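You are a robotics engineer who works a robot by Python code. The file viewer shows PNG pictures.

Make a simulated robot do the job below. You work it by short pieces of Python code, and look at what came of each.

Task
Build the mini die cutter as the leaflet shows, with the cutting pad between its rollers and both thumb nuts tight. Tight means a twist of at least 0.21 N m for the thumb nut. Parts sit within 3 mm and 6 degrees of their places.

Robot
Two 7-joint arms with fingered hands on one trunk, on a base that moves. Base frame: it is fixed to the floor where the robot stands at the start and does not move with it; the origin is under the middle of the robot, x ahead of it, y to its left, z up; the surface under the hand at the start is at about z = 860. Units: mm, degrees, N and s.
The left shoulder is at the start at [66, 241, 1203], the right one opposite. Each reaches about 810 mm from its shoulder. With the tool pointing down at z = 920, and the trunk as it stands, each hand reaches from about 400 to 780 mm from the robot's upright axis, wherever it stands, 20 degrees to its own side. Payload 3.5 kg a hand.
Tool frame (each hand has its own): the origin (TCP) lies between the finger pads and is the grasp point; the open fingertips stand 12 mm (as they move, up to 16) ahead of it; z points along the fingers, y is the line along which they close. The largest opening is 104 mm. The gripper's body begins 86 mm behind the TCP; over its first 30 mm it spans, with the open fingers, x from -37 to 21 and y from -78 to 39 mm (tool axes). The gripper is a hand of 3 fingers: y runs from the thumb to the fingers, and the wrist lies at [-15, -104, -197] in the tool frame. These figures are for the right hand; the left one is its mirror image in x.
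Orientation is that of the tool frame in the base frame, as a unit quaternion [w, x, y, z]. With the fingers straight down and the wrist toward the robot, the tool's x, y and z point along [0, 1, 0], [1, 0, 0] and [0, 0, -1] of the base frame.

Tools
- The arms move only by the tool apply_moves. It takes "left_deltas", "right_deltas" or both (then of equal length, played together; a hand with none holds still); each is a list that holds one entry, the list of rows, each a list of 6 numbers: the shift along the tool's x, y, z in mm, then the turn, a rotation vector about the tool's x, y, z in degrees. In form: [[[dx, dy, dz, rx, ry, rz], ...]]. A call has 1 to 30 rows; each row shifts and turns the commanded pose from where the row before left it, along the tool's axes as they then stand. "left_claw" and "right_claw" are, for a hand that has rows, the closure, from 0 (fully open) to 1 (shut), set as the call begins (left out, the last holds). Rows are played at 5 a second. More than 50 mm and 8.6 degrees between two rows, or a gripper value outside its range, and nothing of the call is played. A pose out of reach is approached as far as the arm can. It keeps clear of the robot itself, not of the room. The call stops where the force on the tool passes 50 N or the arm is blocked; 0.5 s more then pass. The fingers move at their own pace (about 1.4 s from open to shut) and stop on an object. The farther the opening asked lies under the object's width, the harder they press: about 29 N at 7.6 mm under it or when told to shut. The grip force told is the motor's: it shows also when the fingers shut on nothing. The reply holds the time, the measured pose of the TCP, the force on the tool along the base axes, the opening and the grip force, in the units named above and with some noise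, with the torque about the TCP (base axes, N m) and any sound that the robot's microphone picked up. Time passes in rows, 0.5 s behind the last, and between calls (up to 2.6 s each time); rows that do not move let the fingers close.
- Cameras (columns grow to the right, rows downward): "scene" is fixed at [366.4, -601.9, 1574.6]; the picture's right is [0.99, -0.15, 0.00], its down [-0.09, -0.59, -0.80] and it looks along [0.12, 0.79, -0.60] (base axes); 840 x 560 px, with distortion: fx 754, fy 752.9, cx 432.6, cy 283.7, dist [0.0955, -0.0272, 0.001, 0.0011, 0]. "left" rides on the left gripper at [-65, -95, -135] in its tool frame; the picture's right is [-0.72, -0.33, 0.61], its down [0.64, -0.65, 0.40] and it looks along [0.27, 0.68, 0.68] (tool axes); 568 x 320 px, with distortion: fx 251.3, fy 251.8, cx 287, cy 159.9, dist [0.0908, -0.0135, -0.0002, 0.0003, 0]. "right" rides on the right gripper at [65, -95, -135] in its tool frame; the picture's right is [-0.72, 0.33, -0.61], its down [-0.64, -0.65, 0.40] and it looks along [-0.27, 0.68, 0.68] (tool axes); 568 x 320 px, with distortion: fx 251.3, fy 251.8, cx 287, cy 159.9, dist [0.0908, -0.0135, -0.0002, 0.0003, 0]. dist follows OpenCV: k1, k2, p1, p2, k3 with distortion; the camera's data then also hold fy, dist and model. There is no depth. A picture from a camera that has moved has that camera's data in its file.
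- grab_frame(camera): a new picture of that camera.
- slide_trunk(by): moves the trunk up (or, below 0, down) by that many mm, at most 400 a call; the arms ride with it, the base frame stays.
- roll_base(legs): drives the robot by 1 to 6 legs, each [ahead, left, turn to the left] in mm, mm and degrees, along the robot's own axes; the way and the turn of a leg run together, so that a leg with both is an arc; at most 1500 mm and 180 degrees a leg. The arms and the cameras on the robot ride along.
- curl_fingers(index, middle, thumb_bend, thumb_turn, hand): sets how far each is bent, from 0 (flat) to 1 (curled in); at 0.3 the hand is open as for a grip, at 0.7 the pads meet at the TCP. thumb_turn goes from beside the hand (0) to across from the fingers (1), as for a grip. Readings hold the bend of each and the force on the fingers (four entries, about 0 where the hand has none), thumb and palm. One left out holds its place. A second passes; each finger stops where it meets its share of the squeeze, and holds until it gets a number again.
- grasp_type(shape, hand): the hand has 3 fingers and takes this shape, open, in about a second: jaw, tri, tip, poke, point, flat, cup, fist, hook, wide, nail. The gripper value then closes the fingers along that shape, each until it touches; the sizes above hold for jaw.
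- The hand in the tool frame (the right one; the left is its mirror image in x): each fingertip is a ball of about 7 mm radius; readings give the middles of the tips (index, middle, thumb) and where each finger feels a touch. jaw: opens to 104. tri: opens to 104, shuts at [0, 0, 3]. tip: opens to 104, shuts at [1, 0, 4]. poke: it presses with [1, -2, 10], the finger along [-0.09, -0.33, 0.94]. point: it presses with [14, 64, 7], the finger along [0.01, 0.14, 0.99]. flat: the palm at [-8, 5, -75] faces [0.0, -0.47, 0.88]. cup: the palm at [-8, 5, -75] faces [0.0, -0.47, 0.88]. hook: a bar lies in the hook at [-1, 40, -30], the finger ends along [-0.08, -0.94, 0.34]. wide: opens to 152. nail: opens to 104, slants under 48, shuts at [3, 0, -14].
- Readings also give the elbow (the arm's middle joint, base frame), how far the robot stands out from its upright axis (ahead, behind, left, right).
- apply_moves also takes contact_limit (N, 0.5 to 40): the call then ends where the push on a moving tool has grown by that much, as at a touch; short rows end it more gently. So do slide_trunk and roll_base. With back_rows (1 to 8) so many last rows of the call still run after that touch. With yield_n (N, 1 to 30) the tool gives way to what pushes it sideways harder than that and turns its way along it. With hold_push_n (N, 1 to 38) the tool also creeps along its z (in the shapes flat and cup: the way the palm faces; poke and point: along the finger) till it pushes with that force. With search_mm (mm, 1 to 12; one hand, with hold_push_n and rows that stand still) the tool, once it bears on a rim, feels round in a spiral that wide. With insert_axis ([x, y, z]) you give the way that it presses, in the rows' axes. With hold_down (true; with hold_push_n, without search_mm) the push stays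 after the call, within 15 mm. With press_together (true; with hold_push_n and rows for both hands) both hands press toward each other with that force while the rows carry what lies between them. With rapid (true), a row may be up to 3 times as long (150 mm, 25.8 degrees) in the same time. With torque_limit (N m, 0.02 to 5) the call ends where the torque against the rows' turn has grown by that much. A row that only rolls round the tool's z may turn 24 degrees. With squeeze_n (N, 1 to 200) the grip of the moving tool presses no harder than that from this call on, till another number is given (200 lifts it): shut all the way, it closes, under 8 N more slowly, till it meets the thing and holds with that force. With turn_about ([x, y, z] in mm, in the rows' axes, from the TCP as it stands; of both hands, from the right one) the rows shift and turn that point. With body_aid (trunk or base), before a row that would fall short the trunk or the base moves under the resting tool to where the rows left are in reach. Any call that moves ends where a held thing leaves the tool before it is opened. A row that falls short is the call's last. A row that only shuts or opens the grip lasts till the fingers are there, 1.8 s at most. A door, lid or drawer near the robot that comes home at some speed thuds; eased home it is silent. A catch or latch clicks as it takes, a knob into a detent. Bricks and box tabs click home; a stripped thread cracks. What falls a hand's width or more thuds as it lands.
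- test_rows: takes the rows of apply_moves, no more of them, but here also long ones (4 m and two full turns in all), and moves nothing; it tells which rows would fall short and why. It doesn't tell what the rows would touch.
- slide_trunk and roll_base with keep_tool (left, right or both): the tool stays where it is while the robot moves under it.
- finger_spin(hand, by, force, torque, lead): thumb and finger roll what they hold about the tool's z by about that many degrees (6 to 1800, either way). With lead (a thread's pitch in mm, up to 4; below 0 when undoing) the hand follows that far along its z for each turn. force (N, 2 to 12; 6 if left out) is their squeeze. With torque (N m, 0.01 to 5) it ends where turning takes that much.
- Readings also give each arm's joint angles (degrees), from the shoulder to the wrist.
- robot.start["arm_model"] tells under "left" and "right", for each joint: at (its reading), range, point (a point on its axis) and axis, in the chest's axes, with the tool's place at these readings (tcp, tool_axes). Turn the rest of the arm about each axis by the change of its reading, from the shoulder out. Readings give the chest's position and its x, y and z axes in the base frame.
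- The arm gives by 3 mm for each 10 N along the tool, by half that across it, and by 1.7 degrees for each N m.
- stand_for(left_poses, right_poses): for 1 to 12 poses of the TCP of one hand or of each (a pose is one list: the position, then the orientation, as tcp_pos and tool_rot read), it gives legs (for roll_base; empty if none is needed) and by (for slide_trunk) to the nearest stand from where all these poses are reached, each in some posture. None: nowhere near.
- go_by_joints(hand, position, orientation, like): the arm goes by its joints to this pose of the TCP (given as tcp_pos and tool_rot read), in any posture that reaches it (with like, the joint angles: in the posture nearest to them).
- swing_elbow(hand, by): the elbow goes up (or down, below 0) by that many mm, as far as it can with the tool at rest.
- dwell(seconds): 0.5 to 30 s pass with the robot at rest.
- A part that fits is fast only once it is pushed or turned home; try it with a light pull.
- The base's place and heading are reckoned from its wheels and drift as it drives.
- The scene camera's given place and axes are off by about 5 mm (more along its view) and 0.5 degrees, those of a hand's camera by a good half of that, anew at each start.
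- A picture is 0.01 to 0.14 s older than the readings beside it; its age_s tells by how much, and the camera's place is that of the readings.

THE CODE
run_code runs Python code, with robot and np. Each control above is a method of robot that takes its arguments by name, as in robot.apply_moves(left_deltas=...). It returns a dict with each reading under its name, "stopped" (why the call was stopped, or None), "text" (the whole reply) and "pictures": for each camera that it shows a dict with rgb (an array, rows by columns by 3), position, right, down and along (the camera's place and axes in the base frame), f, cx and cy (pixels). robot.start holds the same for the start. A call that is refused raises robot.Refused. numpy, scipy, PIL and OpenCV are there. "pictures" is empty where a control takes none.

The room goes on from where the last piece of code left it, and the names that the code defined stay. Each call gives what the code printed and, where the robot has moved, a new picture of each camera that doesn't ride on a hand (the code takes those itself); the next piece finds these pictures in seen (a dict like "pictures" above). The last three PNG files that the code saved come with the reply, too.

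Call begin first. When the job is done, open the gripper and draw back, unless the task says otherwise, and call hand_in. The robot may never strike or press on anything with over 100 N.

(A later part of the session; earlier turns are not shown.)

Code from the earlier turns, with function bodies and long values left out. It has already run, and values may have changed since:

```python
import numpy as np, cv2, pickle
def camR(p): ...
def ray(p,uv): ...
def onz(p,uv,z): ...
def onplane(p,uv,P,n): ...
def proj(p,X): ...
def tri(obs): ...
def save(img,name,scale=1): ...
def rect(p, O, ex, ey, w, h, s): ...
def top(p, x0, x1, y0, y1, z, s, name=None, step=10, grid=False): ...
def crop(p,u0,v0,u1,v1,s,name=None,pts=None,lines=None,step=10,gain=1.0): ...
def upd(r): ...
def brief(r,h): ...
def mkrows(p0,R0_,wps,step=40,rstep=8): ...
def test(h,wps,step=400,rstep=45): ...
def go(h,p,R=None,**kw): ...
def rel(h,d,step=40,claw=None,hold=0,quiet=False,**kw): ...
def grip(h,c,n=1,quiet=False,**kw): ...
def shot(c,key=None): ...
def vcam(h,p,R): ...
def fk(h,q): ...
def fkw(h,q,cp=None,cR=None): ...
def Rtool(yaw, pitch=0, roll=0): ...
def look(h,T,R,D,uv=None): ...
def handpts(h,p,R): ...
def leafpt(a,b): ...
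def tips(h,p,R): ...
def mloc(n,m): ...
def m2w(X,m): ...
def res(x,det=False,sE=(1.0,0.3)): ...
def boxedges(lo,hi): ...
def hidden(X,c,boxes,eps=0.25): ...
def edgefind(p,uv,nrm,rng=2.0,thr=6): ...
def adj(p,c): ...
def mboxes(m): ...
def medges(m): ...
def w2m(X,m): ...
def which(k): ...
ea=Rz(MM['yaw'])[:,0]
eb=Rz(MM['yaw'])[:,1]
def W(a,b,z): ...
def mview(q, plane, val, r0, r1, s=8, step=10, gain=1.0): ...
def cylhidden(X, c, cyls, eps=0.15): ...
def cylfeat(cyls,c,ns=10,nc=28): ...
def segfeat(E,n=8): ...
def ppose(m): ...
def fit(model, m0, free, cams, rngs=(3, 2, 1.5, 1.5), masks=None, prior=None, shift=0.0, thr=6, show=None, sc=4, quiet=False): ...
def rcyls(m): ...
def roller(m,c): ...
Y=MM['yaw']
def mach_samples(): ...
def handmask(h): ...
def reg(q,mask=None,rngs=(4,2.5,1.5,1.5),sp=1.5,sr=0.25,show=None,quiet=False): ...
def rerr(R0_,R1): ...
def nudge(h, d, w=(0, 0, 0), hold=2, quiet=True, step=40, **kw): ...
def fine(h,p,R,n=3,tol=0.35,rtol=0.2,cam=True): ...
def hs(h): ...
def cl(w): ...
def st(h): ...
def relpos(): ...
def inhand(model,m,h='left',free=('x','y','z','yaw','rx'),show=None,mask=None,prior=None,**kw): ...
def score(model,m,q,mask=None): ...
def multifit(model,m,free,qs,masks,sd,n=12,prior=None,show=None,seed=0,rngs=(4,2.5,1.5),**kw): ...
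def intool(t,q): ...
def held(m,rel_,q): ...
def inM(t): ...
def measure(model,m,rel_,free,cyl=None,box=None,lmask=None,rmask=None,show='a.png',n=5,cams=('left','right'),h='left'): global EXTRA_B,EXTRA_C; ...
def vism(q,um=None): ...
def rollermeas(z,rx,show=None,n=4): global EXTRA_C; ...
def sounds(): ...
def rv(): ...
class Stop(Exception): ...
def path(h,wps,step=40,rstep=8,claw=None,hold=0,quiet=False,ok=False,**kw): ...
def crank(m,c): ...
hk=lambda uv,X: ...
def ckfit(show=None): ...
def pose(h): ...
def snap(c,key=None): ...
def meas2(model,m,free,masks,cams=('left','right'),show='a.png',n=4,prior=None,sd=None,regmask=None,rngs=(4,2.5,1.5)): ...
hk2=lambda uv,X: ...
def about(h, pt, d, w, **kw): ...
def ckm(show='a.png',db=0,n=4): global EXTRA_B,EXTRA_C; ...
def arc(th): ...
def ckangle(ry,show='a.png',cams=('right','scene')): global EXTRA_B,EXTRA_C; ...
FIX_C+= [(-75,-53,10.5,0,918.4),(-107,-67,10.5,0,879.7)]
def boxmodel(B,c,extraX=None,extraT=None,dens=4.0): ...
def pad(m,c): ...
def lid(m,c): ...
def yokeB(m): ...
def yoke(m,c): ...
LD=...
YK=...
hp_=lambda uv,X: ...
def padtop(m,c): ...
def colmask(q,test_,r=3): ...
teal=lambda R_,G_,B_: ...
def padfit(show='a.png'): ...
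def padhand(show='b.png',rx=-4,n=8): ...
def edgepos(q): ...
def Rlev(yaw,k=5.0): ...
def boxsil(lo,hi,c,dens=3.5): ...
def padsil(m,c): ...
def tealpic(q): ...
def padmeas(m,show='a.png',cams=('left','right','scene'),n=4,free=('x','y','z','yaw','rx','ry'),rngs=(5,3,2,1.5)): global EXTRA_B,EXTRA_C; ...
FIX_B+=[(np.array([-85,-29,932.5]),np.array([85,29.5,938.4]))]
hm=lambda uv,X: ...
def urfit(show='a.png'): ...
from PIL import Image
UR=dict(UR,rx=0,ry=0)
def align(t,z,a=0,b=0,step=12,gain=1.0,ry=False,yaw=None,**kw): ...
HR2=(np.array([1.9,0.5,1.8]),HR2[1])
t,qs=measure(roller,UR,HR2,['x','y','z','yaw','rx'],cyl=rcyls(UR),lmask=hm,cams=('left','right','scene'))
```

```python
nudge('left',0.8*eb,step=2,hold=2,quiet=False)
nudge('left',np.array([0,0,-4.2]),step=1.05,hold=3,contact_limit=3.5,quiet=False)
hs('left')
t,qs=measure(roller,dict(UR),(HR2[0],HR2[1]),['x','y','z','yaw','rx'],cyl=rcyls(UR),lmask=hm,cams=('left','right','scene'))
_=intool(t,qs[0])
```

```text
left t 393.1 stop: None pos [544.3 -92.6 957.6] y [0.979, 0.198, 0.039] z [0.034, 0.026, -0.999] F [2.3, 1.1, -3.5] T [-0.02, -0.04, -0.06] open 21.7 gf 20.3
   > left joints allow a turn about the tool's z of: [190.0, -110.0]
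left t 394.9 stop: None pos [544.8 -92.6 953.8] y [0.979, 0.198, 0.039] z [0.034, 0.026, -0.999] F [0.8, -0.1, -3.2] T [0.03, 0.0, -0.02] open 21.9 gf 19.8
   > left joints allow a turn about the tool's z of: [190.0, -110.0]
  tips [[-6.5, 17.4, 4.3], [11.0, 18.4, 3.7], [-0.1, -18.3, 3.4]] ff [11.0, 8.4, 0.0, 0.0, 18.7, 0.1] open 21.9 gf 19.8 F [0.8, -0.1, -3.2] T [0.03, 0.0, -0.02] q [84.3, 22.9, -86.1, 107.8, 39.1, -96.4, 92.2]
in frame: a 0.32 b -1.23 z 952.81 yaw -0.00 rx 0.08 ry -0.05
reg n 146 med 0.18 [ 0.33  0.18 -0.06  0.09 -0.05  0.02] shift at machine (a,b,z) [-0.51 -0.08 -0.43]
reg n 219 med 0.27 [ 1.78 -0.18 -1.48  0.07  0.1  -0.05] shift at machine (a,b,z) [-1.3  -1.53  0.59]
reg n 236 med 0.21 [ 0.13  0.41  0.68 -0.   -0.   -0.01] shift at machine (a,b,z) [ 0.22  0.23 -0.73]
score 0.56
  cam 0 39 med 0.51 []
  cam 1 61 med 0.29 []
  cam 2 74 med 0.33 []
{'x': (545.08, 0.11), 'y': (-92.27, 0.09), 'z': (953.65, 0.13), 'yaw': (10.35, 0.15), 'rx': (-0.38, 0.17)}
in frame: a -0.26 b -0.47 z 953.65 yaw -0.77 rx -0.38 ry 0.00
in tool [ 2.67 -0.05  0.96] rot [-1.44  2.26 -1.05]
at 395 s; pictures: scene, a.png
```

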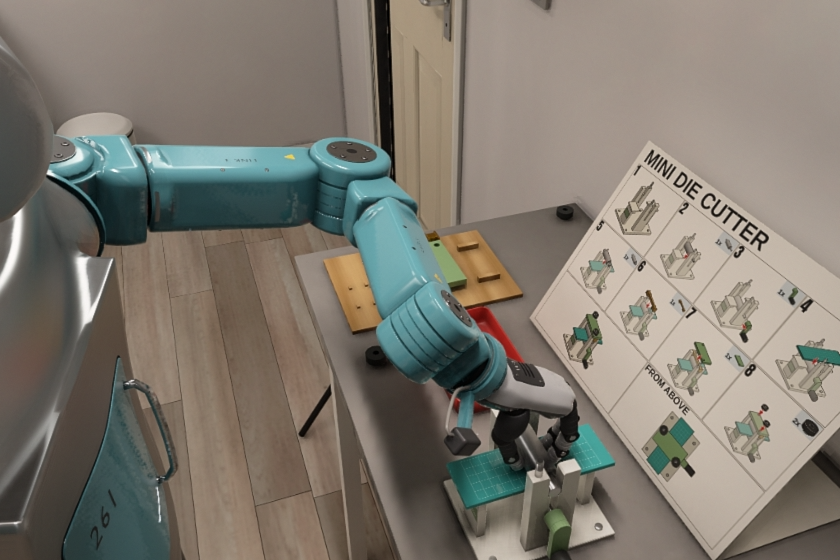

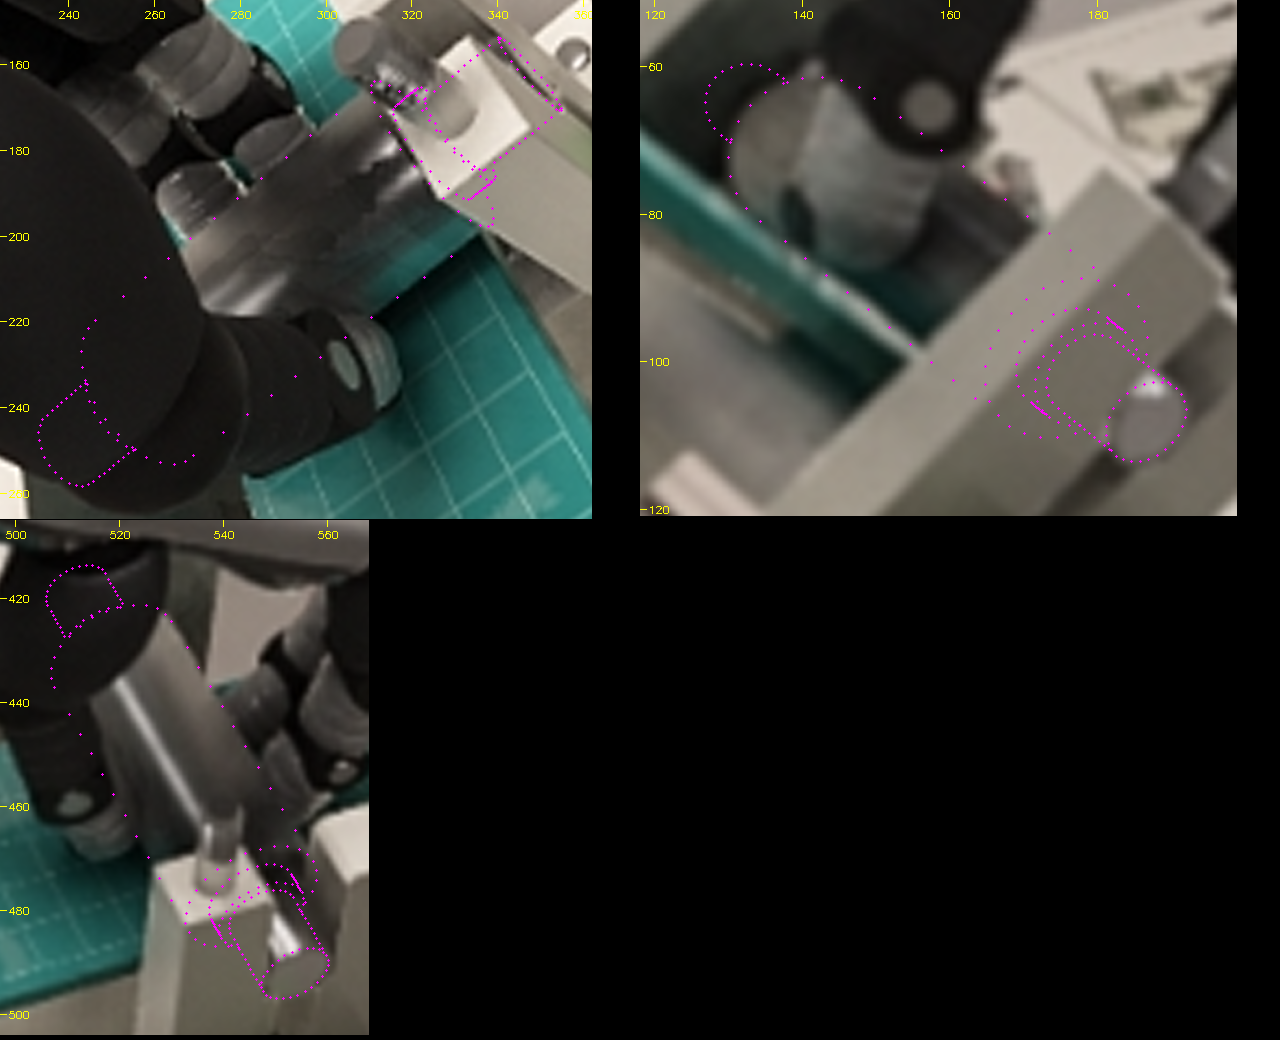

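```python
nudge('left',np.array([0,0,-1.6]),step=0.55,hold=3,contact_limit=3,quiet=False)
hs('left')
t,qs=measure(roller,dict(UR),(HR2[0],HR2[1]),['x','y','z','yaw','rx'],cyl=rcyls(UR),lmask=hm,cams=('left','right','scene'))
_=intool(t,qs[0])
```

```text
left t 396.5 stop: stopped in row 5 (left hand): the force on the tool changed by as much as was asked; the commanded pose now lies on the row's line, as far along as the tool got pos [545.1 -92.5 953.3] y [0.979, 0.198, 0.039] z [0.034, 0.026, -0.999] F [0.4, 0.3, -3.0] T [0.01, -0.01, -0.03] open 22.0 gf 19.9
   > left joints allow a turn about the tool's z of: [190.0, -110.0]
   > stopped in row 5 (left hand): the force on the tool changed by as much as was asked; the commanded pose now lies on the row's line, as far along as the tool got
  tips [[-6.5, 17.4, 4.3], [10.5, 18.5, 3.5], [-0.1, -18.3, 3.4]] ff [10.9, 8.6, 0.1, 0.1, 18.7, 0.1] open 22.0 gf 19.9 F [0.4, 0.3, -3.0] T [0.01, -0.01, -0.03] q [84.2, 22.9, -86.1, 107.7, 39.0, -96.3, 92.1]
in frame: a 0.40 b -0.74 z 952.13 yaw -0.05 rx 0.20 ry -0.03
reg n 150 med 0.18 [ 0.24 -0.2  -0.09  0.05 -0.14  0.12] shift at machine (a,b,z) [-0.27 -0.56 -0.37]
reg n 218 med 0.28 [ 1.7  -0.69 -1.38  0.16  0.11 -0.  ] shift at machine (a,b,z) [-1.09 -1.34  0.41]
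reg n 239 med 0.21 [ 0.17  0.45  0.65 -0.    0.01  0.02] shift at machine (a,b,z) [ 0.18  0.23 -0.74]
score 0.54
  cam 0 40 med 0.68 []
  cam 1 58 med 0.29 []
  cam 2 70 med 0.35 []
{'x': (545.43, 0.11), 'y': (-92.38, 0.09), 'z': (952.99, 0.13), 'yaw': (9.99, 0.16), 'rx': (-0.45, 0.17)}
in frame: a 0.06 b -0.65 z 952.99 yaw -1.12 rx -0.45 ry 0.00
in tool [2.01 0.19 0.93] rot [-1.64  2.23 -1.35]
at 396 s; pictures: scene, a.png
```

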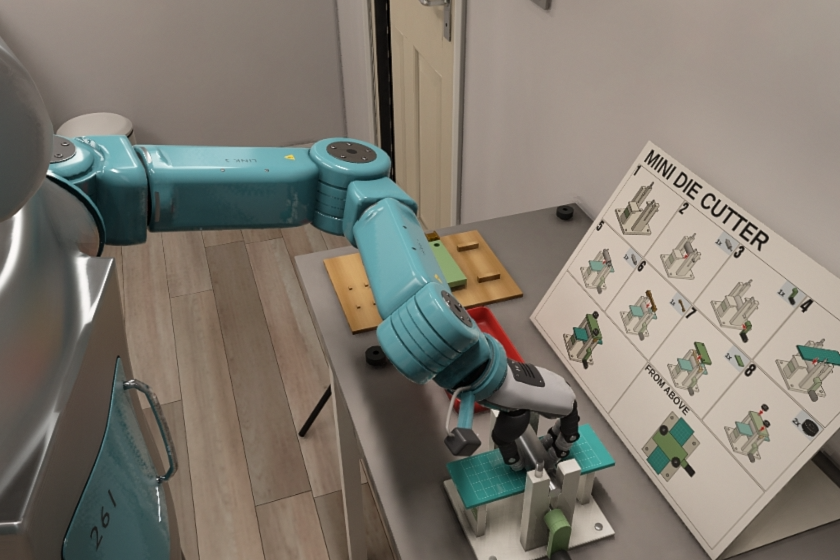

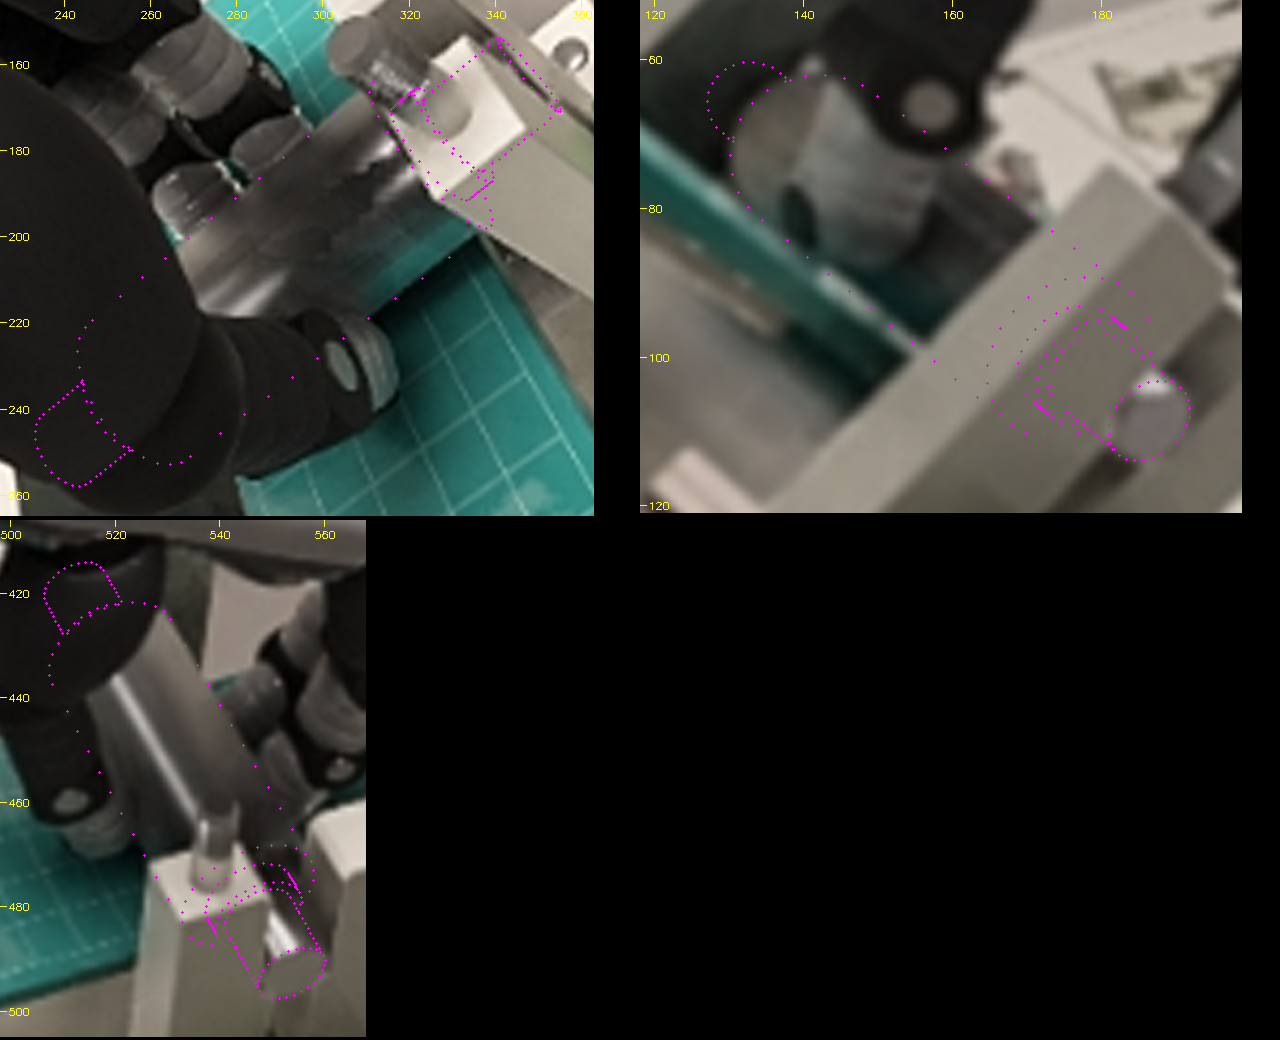

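```python
grip('left',cl(34),2)
hs('left')
nudge('left',[0,0,75],step=8,hold=1,contact_limit=4,quiet=False)
m=dict(UR,x=W(0,0,0)[0],y=W(0,0,0)[1],z=952.5,yaw=Y,rx=0,ry=0)
EXTRA_B=list(FIX_B); EXTRA_C=list(FIX_C)+[(c[0],c[1],c[2]+1,0,952.5) for c in rcyls(UR)]
t,qs=meas2(roller,m,['x','y','z','yaw','rx'],{'left':handmask('left')},cams=('left','right','scene'))
Image.fromarray(qs[0]['rgb']).resize((1136,640),Image.BICUBIC).save('c.png')
```

```text
left t 397.8 stop: None pos [544.7 -92.6 953.3] y [0.979, 0.198, 0.039] z [0.034, 0.026, -0.999] F [0.3, 1.0, 0.0] T [0.01, -0.01, 0.02] open 34.2 gf 0.0
   > left joints allow a turn about the tool's z of: [190.0, -110.0]
  tips [[-6.0, 24.1, 4.3], [11.4, 24.7, 4.5], [0.2, -24.6, 3.2]] ff [0.0, 0.0, 0.0, 0.1, 0.1, 0.0] open 34.2 gf 0.0 F [0.3, 1.0, 0.0] T [0.01, -0.01, 0.02] q [84.2, 22.9, -86.1, 107.7, 38.9, -96.4, 92.3]
left t 401.3 stop: None pos [ 544.7  -92.6 1028.8] y [0.979, 0.198, 0.039] z [0.034, 0.026, -0.999] F [-0.5, 0.0, -0.5] T [0.02, 0.02, 0.03] open 34.1 gf 0.0
   > left joints allow a turn about the tool's z of: [180.0, -120.0]
reg n 192 med 0.12 [-0.11  0.15 -1.29  0.04 -0.02 -0.06] shift at machine (a,b,z) [-1.13 -0.12  0.79]
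reg n 226 med 0.25 [ 2.08 -0.46 -1.92  0.08  0.09  0.02] shift at machine (a,b,z) [-1.64 -1.8   0.72]
reg n 268 med 0.2 [0.17 0.4  0.31 0.   0.03 0.05] shift at machine (a,b,z) [-0.    0.08 -0.48]
score 0.62
  cam 0 65 med 0.39 []
  cam 1 61 med 0.34 []
  cam 2 98 med 0.28 []
{'x': (545.38, 0.07), 'y': (-92.67, 0.08), 'z': (953.54, 0.1), 'yaw': (10.6, 0.13), 'rx': (-0.07, 0.13)}
in frame: a -0.04 b -0.92 z 953.54 yaw -0.51 rx -0.07 ry 0.00
at 401 s; pictures: scene, a.png, c.png
```

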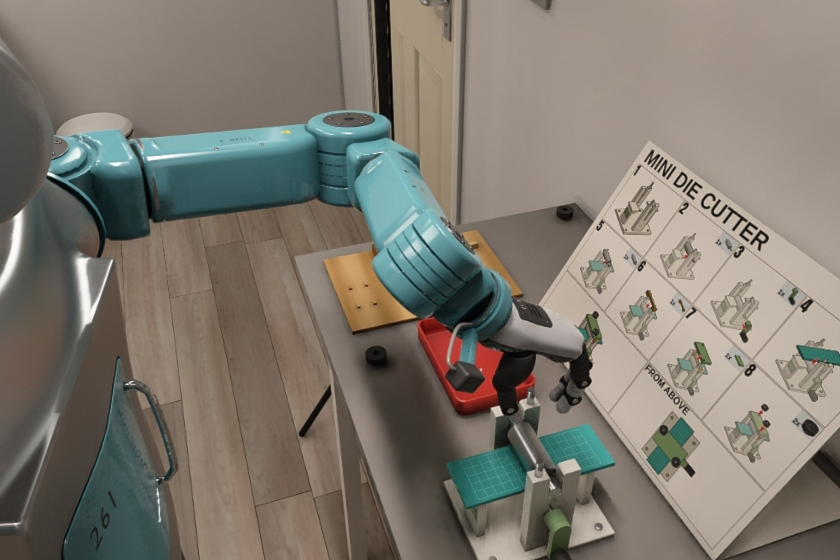

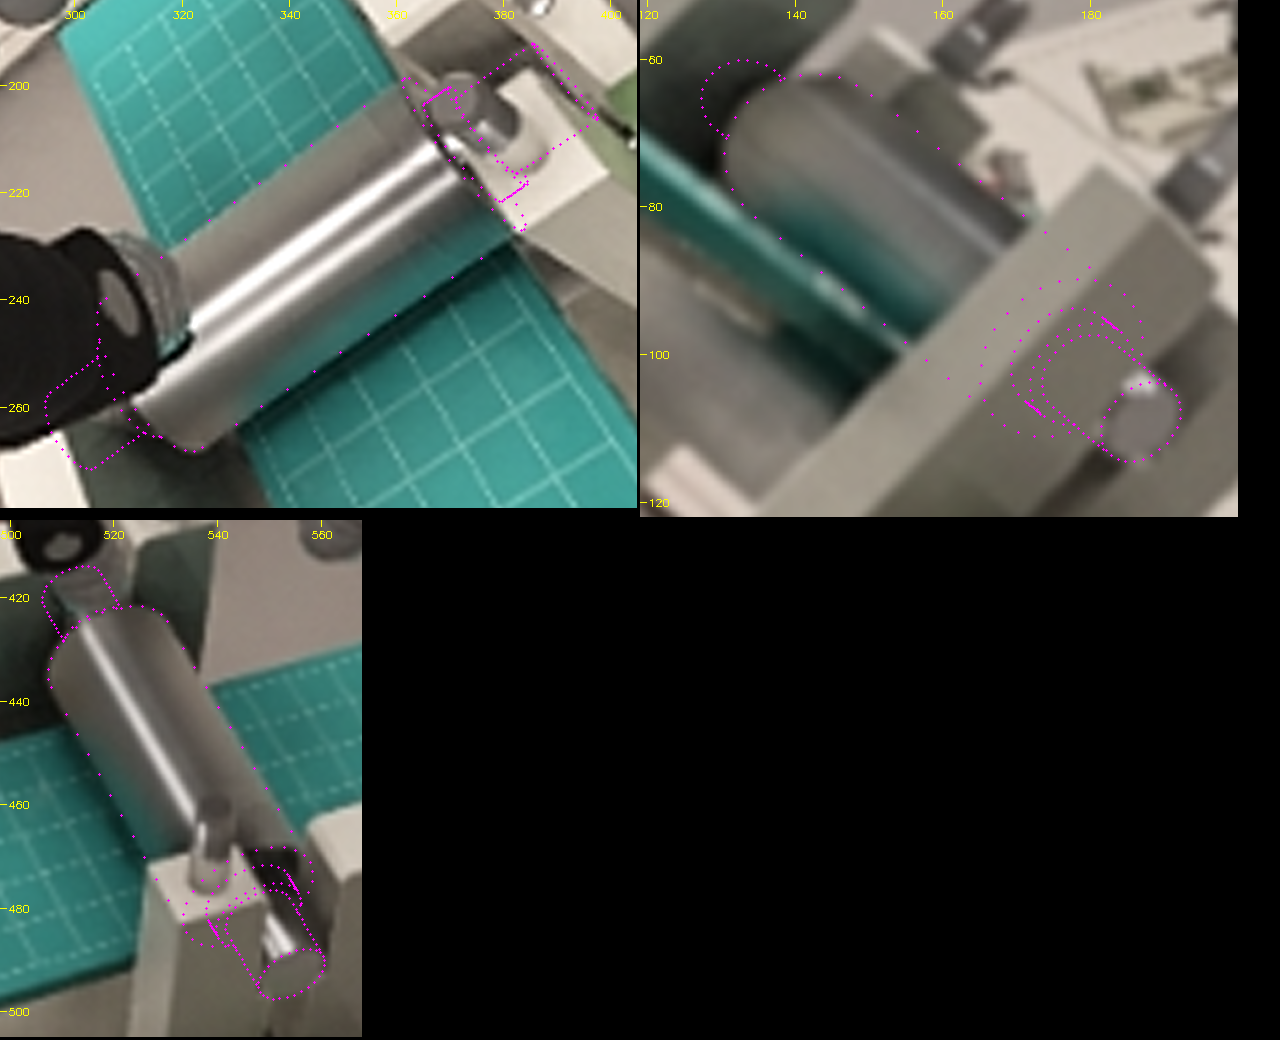

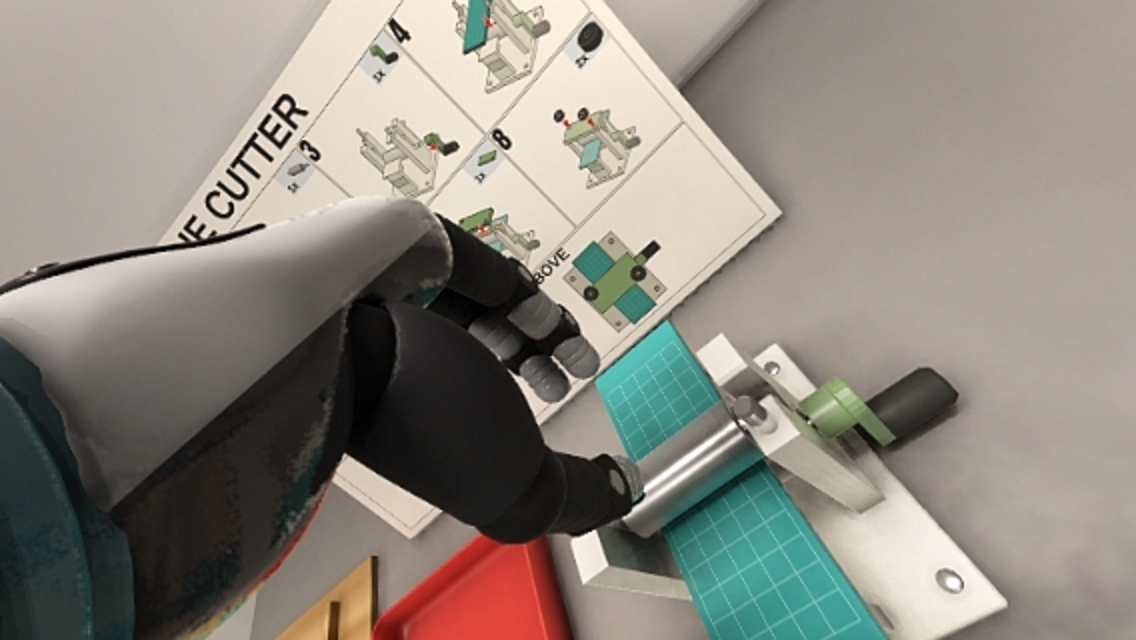

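```python
FIX_C=list(FIX_C)+[(c[0]-0.7,c[1]-0.7,c[2]+0.3,0,953.3) for c in rcyls(UR)]
print(YK); print(LD)
def tst(h,wps):
    r=test(h,wps); return 'every row' in r['text']
Ry=Rtool(-76.4,0)
py=np.array([471.3,427.1,880])-19*ea
print(tst('left',[(W(-20,0,1060),Rtool(Y,0)),(np.array([480,250,1040.]),Rtool(-40,0)),(py+[0,0,100],Ry),(py,Ry)]))
```

```text
{'x': 471.2727329150935, 'y': 427.0916293155791, 'z': 884.0014424897511, 'yaw': -76.42506096811705, 'rx': 0, 'ry': 0, 'wb': 4.69007929881806, 'wk': 6.727918684363437, 'wf': 10.96110059795345, 'f0': 34.580932210245145, 'f1': 37.59982833203312, 'f2': 52.89289819044714, 'f3': 55.89534882058991, 'tb': 9.1906965655135, 'th': 14.06191189379357}
{'x': 509.003780962141, 'y': 356.7000045164082, 'z': 886.9656171216798, 'yaw': 11.077739623982295, 'rx': 0, 'ry': 0, 'hw': 26.97881567302684, 'hl': 57.08759152583556, 'th': 9.730864541396608, 'sa': 16.993805485698687, 'sb': 45.09731297680974, 'rh': 4.730368511666003}
every row is in reach
left fingertips at the last pose, as now bent (base frame): [[454.0, 400.0, 877.0], [471.0, 404.0, 877.0], [448.0, 449.0, 878.0]]
True
at 401 s; pictures: scene
```

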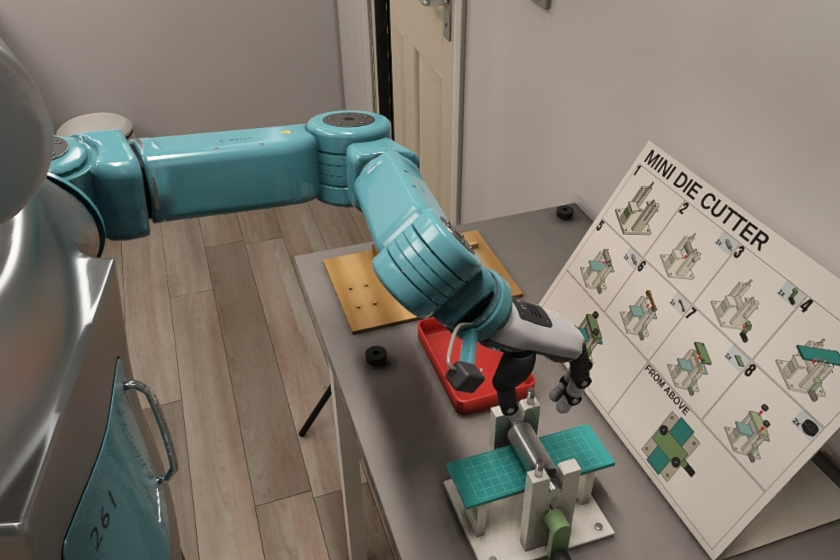

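```python
path('left',[(W(-20,0,1060),Rtool(Y,0)),(np.array([480,250,1040.]),Rtool(-40,0)),(py+[0,0,75],Ry)],step=35,rstep=6,claw=cl(24),hold=2)
q=snap('left','yk1'); Image.fromarray(q['rgb']).resize((1136,640),Image.BICUBIC).save('c.png')
hl=handmask('left')
t=fit(yoke,YK,['x','y','z','yaw'],[q],masks=[hl],prior=dict(z=1,yaw=1),rngs=(5,3,2,1.5),show='a.png')
t2=fit(lid,LD,['x','y','z','yaw'],[q],masks=[hl],prior=dict(z=1,yaw=2),rngs=(5,3,2,1.5),show='b.png')
```

```text
left t 405.7 stop: None pos [454.7 425.8 955.4] y [0.234, -0.972, 0.001] z [0.006, 0.001, -1.0] F [1.4, 0.1, 0.5] T [0.03, -0.01, -0.03] open 25.3 gf 0.0
   > left joints allow a turn about the tool's z of: [0.0, -260.0]
  cam 0 89 med 0.16 []
{'x': (470.82, 0.22), 'y': (427.98, 0.33), 'z': (884.69, 0.81), 'yaw': (-76.51, 0.16)}
{'x': (509.0, 10.0), 'y': (356.7, 10.0), 'z': (886.97, 1.0), 'yaw': (11.08, 2.0)}
at 406 s; pictures: scene, c.png, a.png, b.png
```

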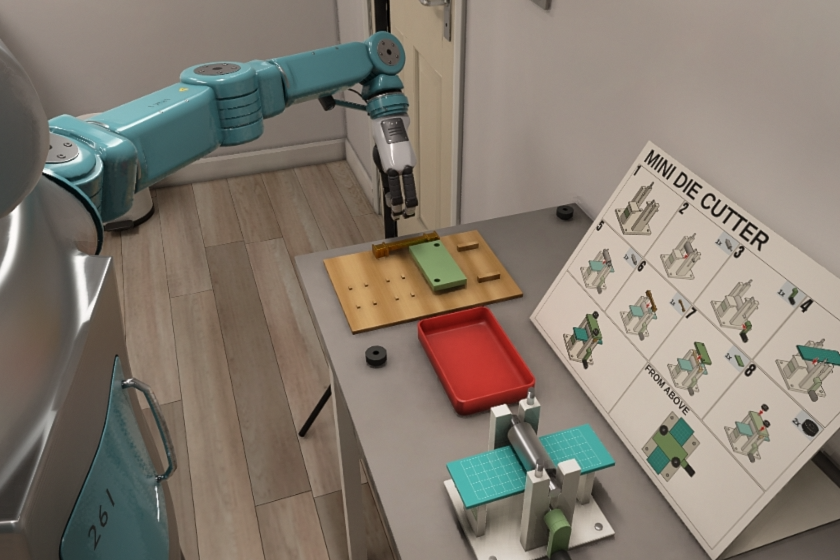

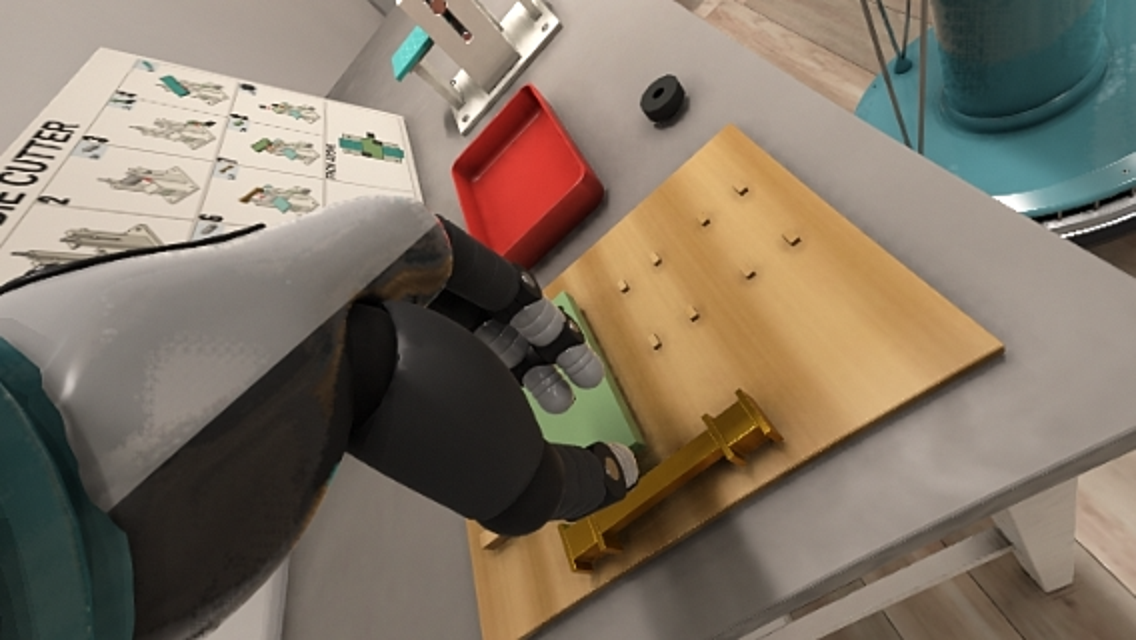

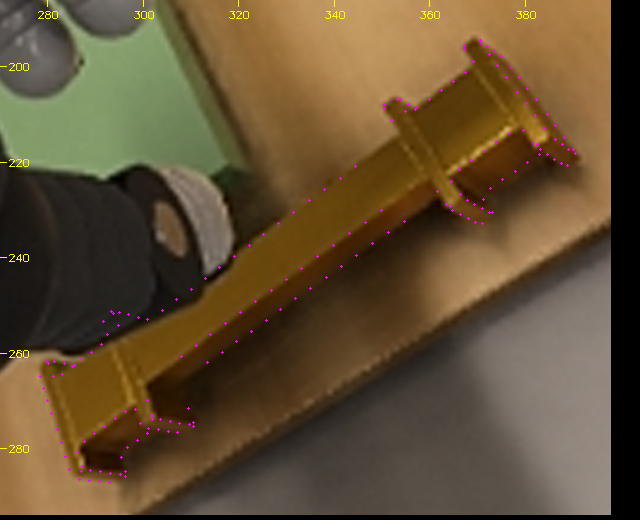

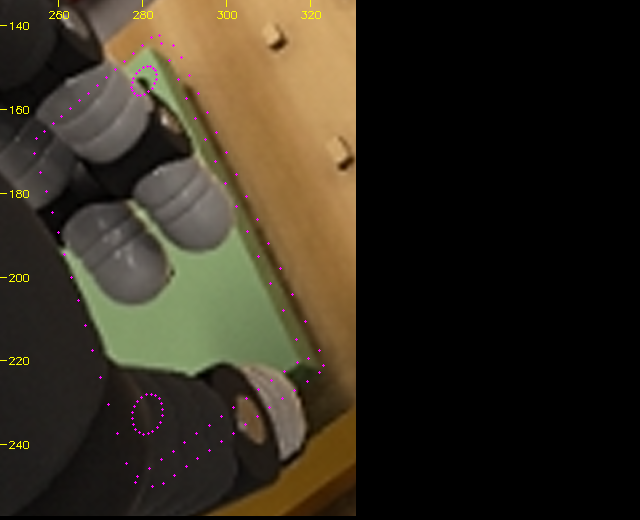

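```python
crop(q,265,180,405,300,8,'a.png',gain=1.8)
qs=snap('scene','yks')
t2=fit(lid,dict(LD,x=LD['x']+2),['x','y','yaw'],[qs],prior=dict(yaw=2),rngs=(3,2,1.5),show='b.png')
t3=multifit(yoke,t,['x','y','z','yaw'],[q,qs],[hl,None],dict(x=.8,y=.8,z=.8,yaw=1),n=4,prior=dict(x=2,y=2,z=2,yaw=2),show='c.png')
o,Rl=ppose(t2); oy,Ryk=ppose(t3)
for s in (-1,1): print('lid corner in yoke frame',Ryk.T@(o+Rl@np.array([s*27,57.1,0])-oy))
```

```text
cam 0 118 med 0.1 []
{'x': (512.0, 0.11), 'y': (357.73, 0.14), 'yaw': (12.48, 0.15)}
score 0.68
  cam 0 90 med 0.14 []
  cam 1 143 med 0.29 []
{'x': (471.01, 0.06), 'y': (427.74, 0.08), 'z': (884.11, 0.11), 'yaw': (-76.51, 0.14)}
lid corner in yoke frame [20.08 -2.47  2.86]
lid corner in yoke frame [21.03 51.52  2.86]
at 406 s; pictures: a.png, b.png, c.png
```

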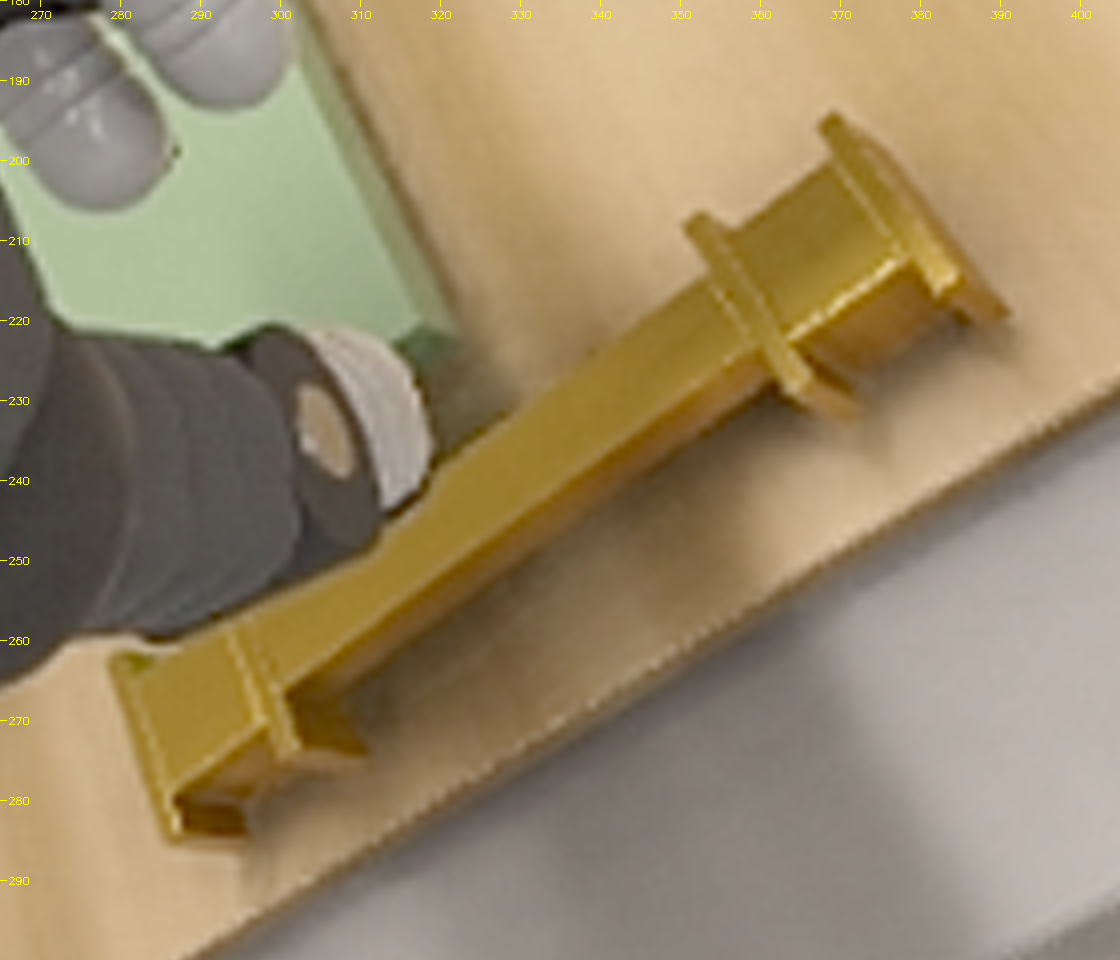

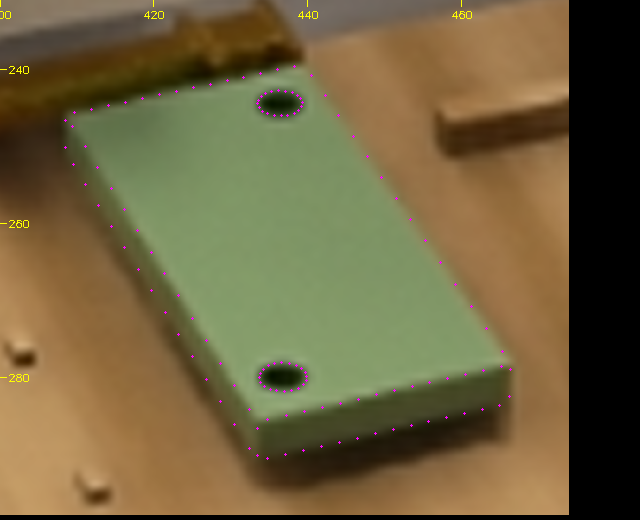

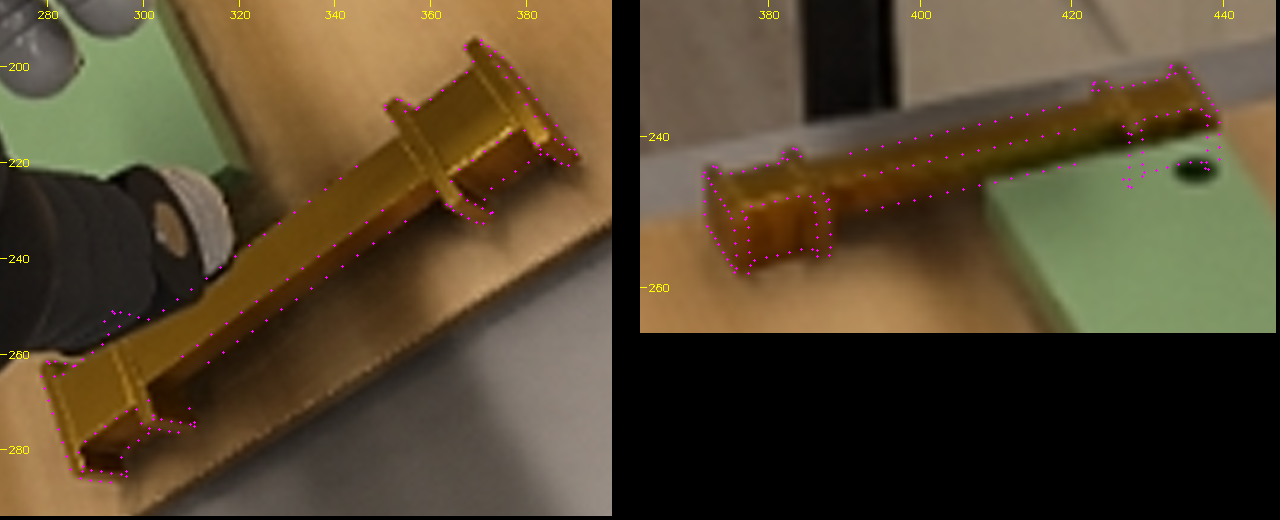

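```python
YK=dict(t3); LD=dict(t2)
def ykfit(show='a.png',off=-20,dz=-1.0):
    q=snap('left'); t=fit(yoke,YK,['x','y','z','yaw'],[q],masks=[handmask('left')],prior=dict(z=0.7,yaw=0.7),rngs=(5,3,2,1.5),show=show)
    o,R=ppose(t); d=o+R@np.array([0,off,dz])-q['tcp']; w=rerr(q['R'],Rtool(t['yaw'],0)); print('score',round(score(yoke,t,q,handmask('left')),2),d,w); return d,w,q,t
grip('left',cl(17),1)
d,w,q,t=ykfit()
nudge('left',d+[0,0,22],w,step=12,contact_limit=3,quiet=False)
d,w,q,t=ykfit('b.png')
Image.fromarray(q['rgb']).resize((1136,640),Image.BICUBIC).save('c.png')
```

```text
left t 406.8 stop: None pos [455.1 425.5 953.9] y [0.238, -0.971, 0.001] z [0.006, 0.001, -1.0] F [-0.6, 1.0, 0.1] T [-0.01, 0.01, 0.03] open 17.8 gf 0.1
   > left joints allow a turn about the tool's z of: [0.0, -260.0]
  cam 0 91 med 0.14 []
{'x': (469.59, 0.18), 'y': (428.34, 0.27), 'z': (884.54, 0.66), 'yaw': (-76.53, 0.15)}
score 0.81 [ -4.14   0.19 -70.62] [-0.13  0.22 -0.16]
left t 409.3 stop: None pos [449.2 425.4 905.1] y [0.236, -0.972, -0.004] z [-0.002, 0.004, -1.0] F [0.9, -0.3, -0.2] T [-0.01, -0.02, 0.02] open 17.6 gf 0.0
   > left joints allow a turn about the tool's z of: [0.0, -70.0]
  cam 0 58 med 0.25 []
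{'x': (472.06, 0.25), 'y': (427.46, 0.47), 'z': (884.44, 0.6), 'yaw': (-76.93, 0.36)}
score 0.71 [  2.35  -0.96 -23.64] [-0.21 -0.23 -0.57]
at 409 s; pictures: scene, a.png, b.png, c.png
```

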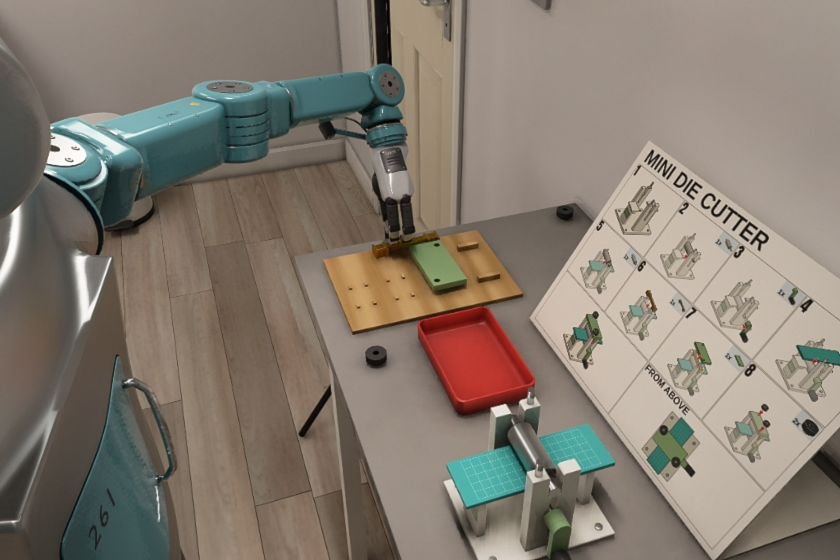

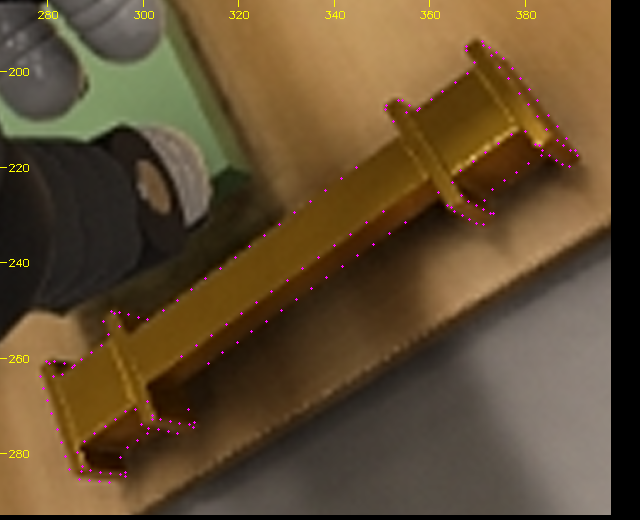

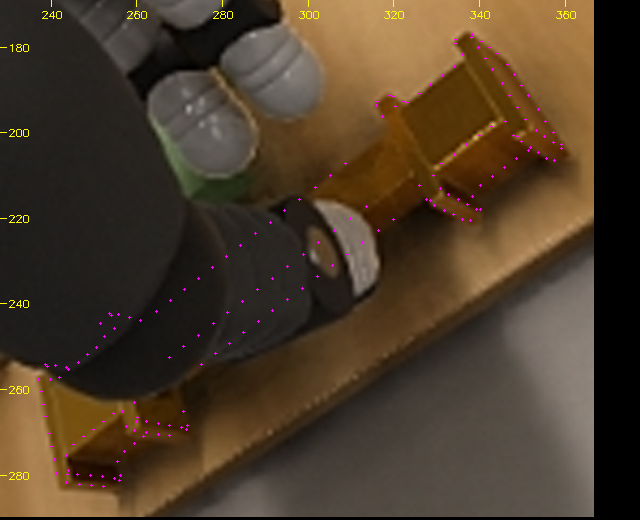

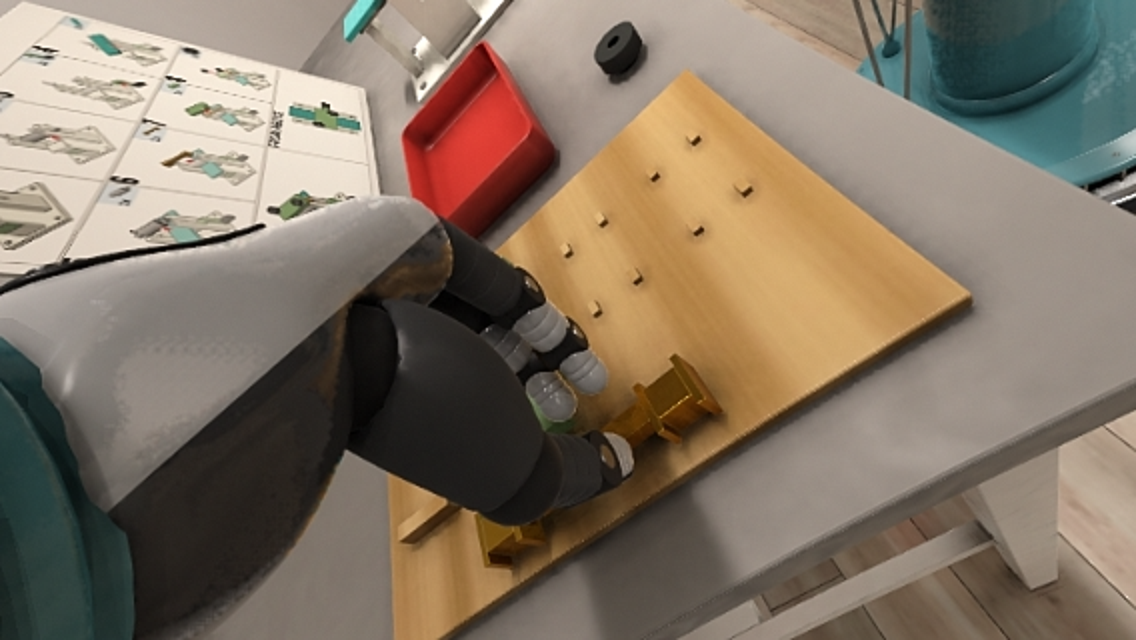

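```python
nudge('left',[1.8,-0.6,-13],step=5,contact_limit=2.5,quiet=False)
d,w,q,t=ykfit('b.png')
qs=snap('scene'); crop(qs,360,200,460,280,9,'c.png')
hs('left')
```

```text
left t 410.5 stop: None pos [451.6 424.1 894.2] y [0.236, -0.972, -0.004] z [-0.002, 0.004, -1.0] F [0.0, 0.1, -0.6] T [-0.02, -0.01, -0.03] open 17.6 gf 0.0
   > left joints allow a turn about the tool's z of: [0.0, -70.0]
  cam 0 54 med 0.29 []
{'x': (471.47, 0.25), 'y': (426.67, 0.5), 'z': (884.38, 0.6), 'yaw': (-77.07, 0.38)}
score 0.71 [  0.66   0.02 -11.72] [-0.12 -0.23 -0.7 ]
  tips [[-6.0, 15.7, 4.2], [11.1, 15.5, 4.2], [0.5, -16.0, 2.9]] ff [0.0, 0.0, 0.0, 0.0, 0.0, 0.0] open 17.6 gf 0.0 F [0.0, 0.1, -0.6] T [-0.02, -0.01, -0.03] q [72.4, 62.2, -69.4, 24.8, 119.6, -95.9, -116.9]
at 411 s; pictures: scene, b.png, c.png
```

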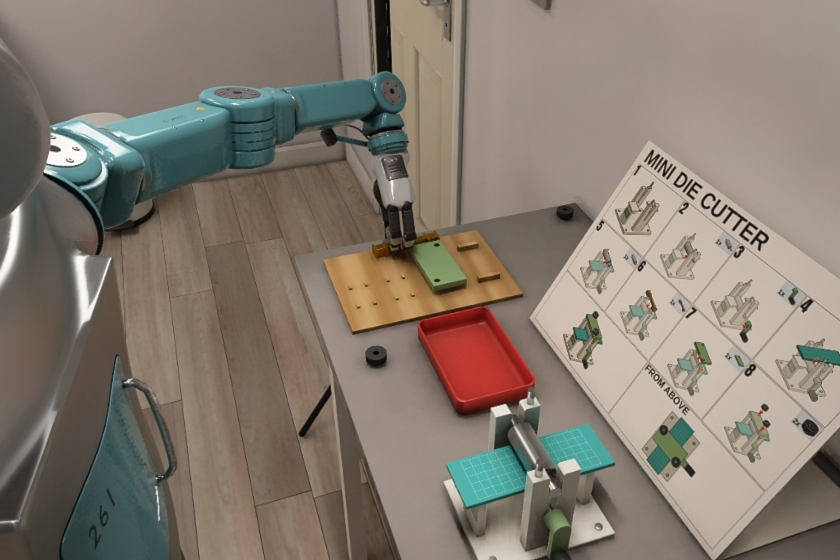

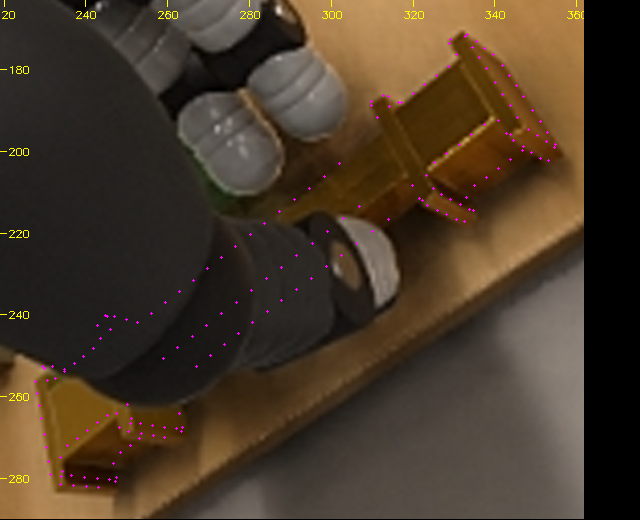

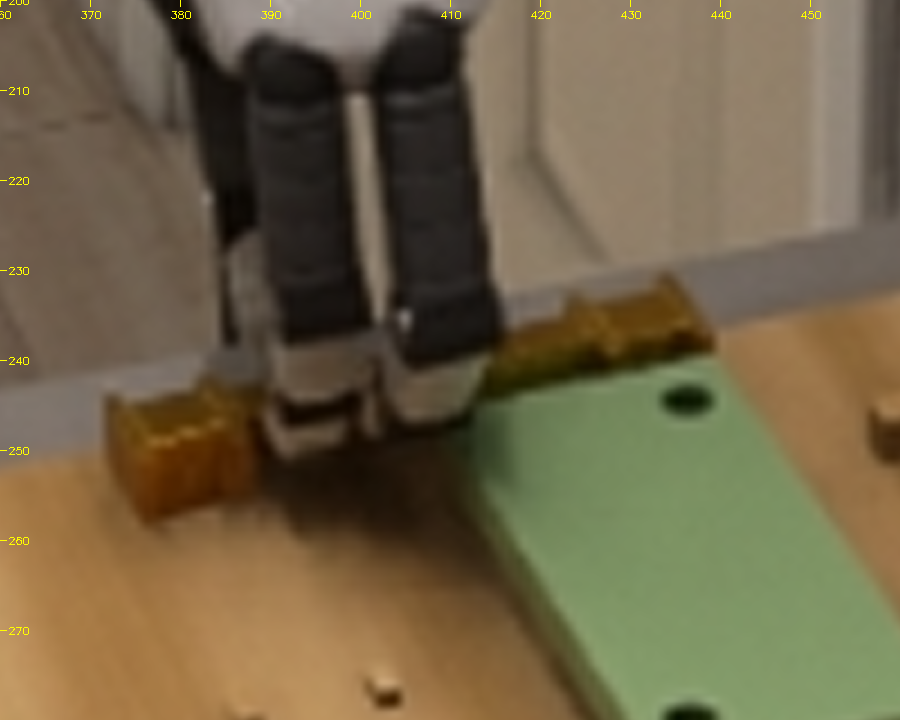

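```python
nudge('left',[-0.2,0,-11.2],step=2,contact_limit=2.5,quiet=False)
d,w,q,t=ykfit('b.png')
qs=snap('scene'); crop(qs,360,200,460,280,9,'c.png')
hs('left')
```

```text
left t 412.3 stop: None pos [451.7 422.2 883.5] y [0.236, -0.972, -0.002] z [-0.002, 0.002, -1.0] F [-0.6, -0.8, 0.5] T [0.0, 0.02, -0.01] open 17.6 gf 0.0
   > left joints allow a turn about the tool's z of: [0.0, -70.0]
  cam 0 37 med 0.29 []
{'x': (472.16, 0.51), 'y': (427.07, 0.89), 'z': (885.48, 1.33), 'yaw': (-76.74, 0.42)}
score 0.66 [1.06 1.23 0.08] [-0.19 -0.09 -0.37]
  tips [[-6.0, 15.7, 4.2], [11.1, 15.5, 4.2], [0.5, -16.0, 2.9]] ff [0.1, 0.0, 0.0, 0.0, 0.1, 0.0] open 17.6 gf 0.0 F [-0.6, -0.8, 0.5] T [0.0, 0.02, -0.01] q [71.3, 60.8, -69.1, 22.3, 119.6, -95.5, -118.6]
at 412 s; pictures: scene, b.png, c.png
```

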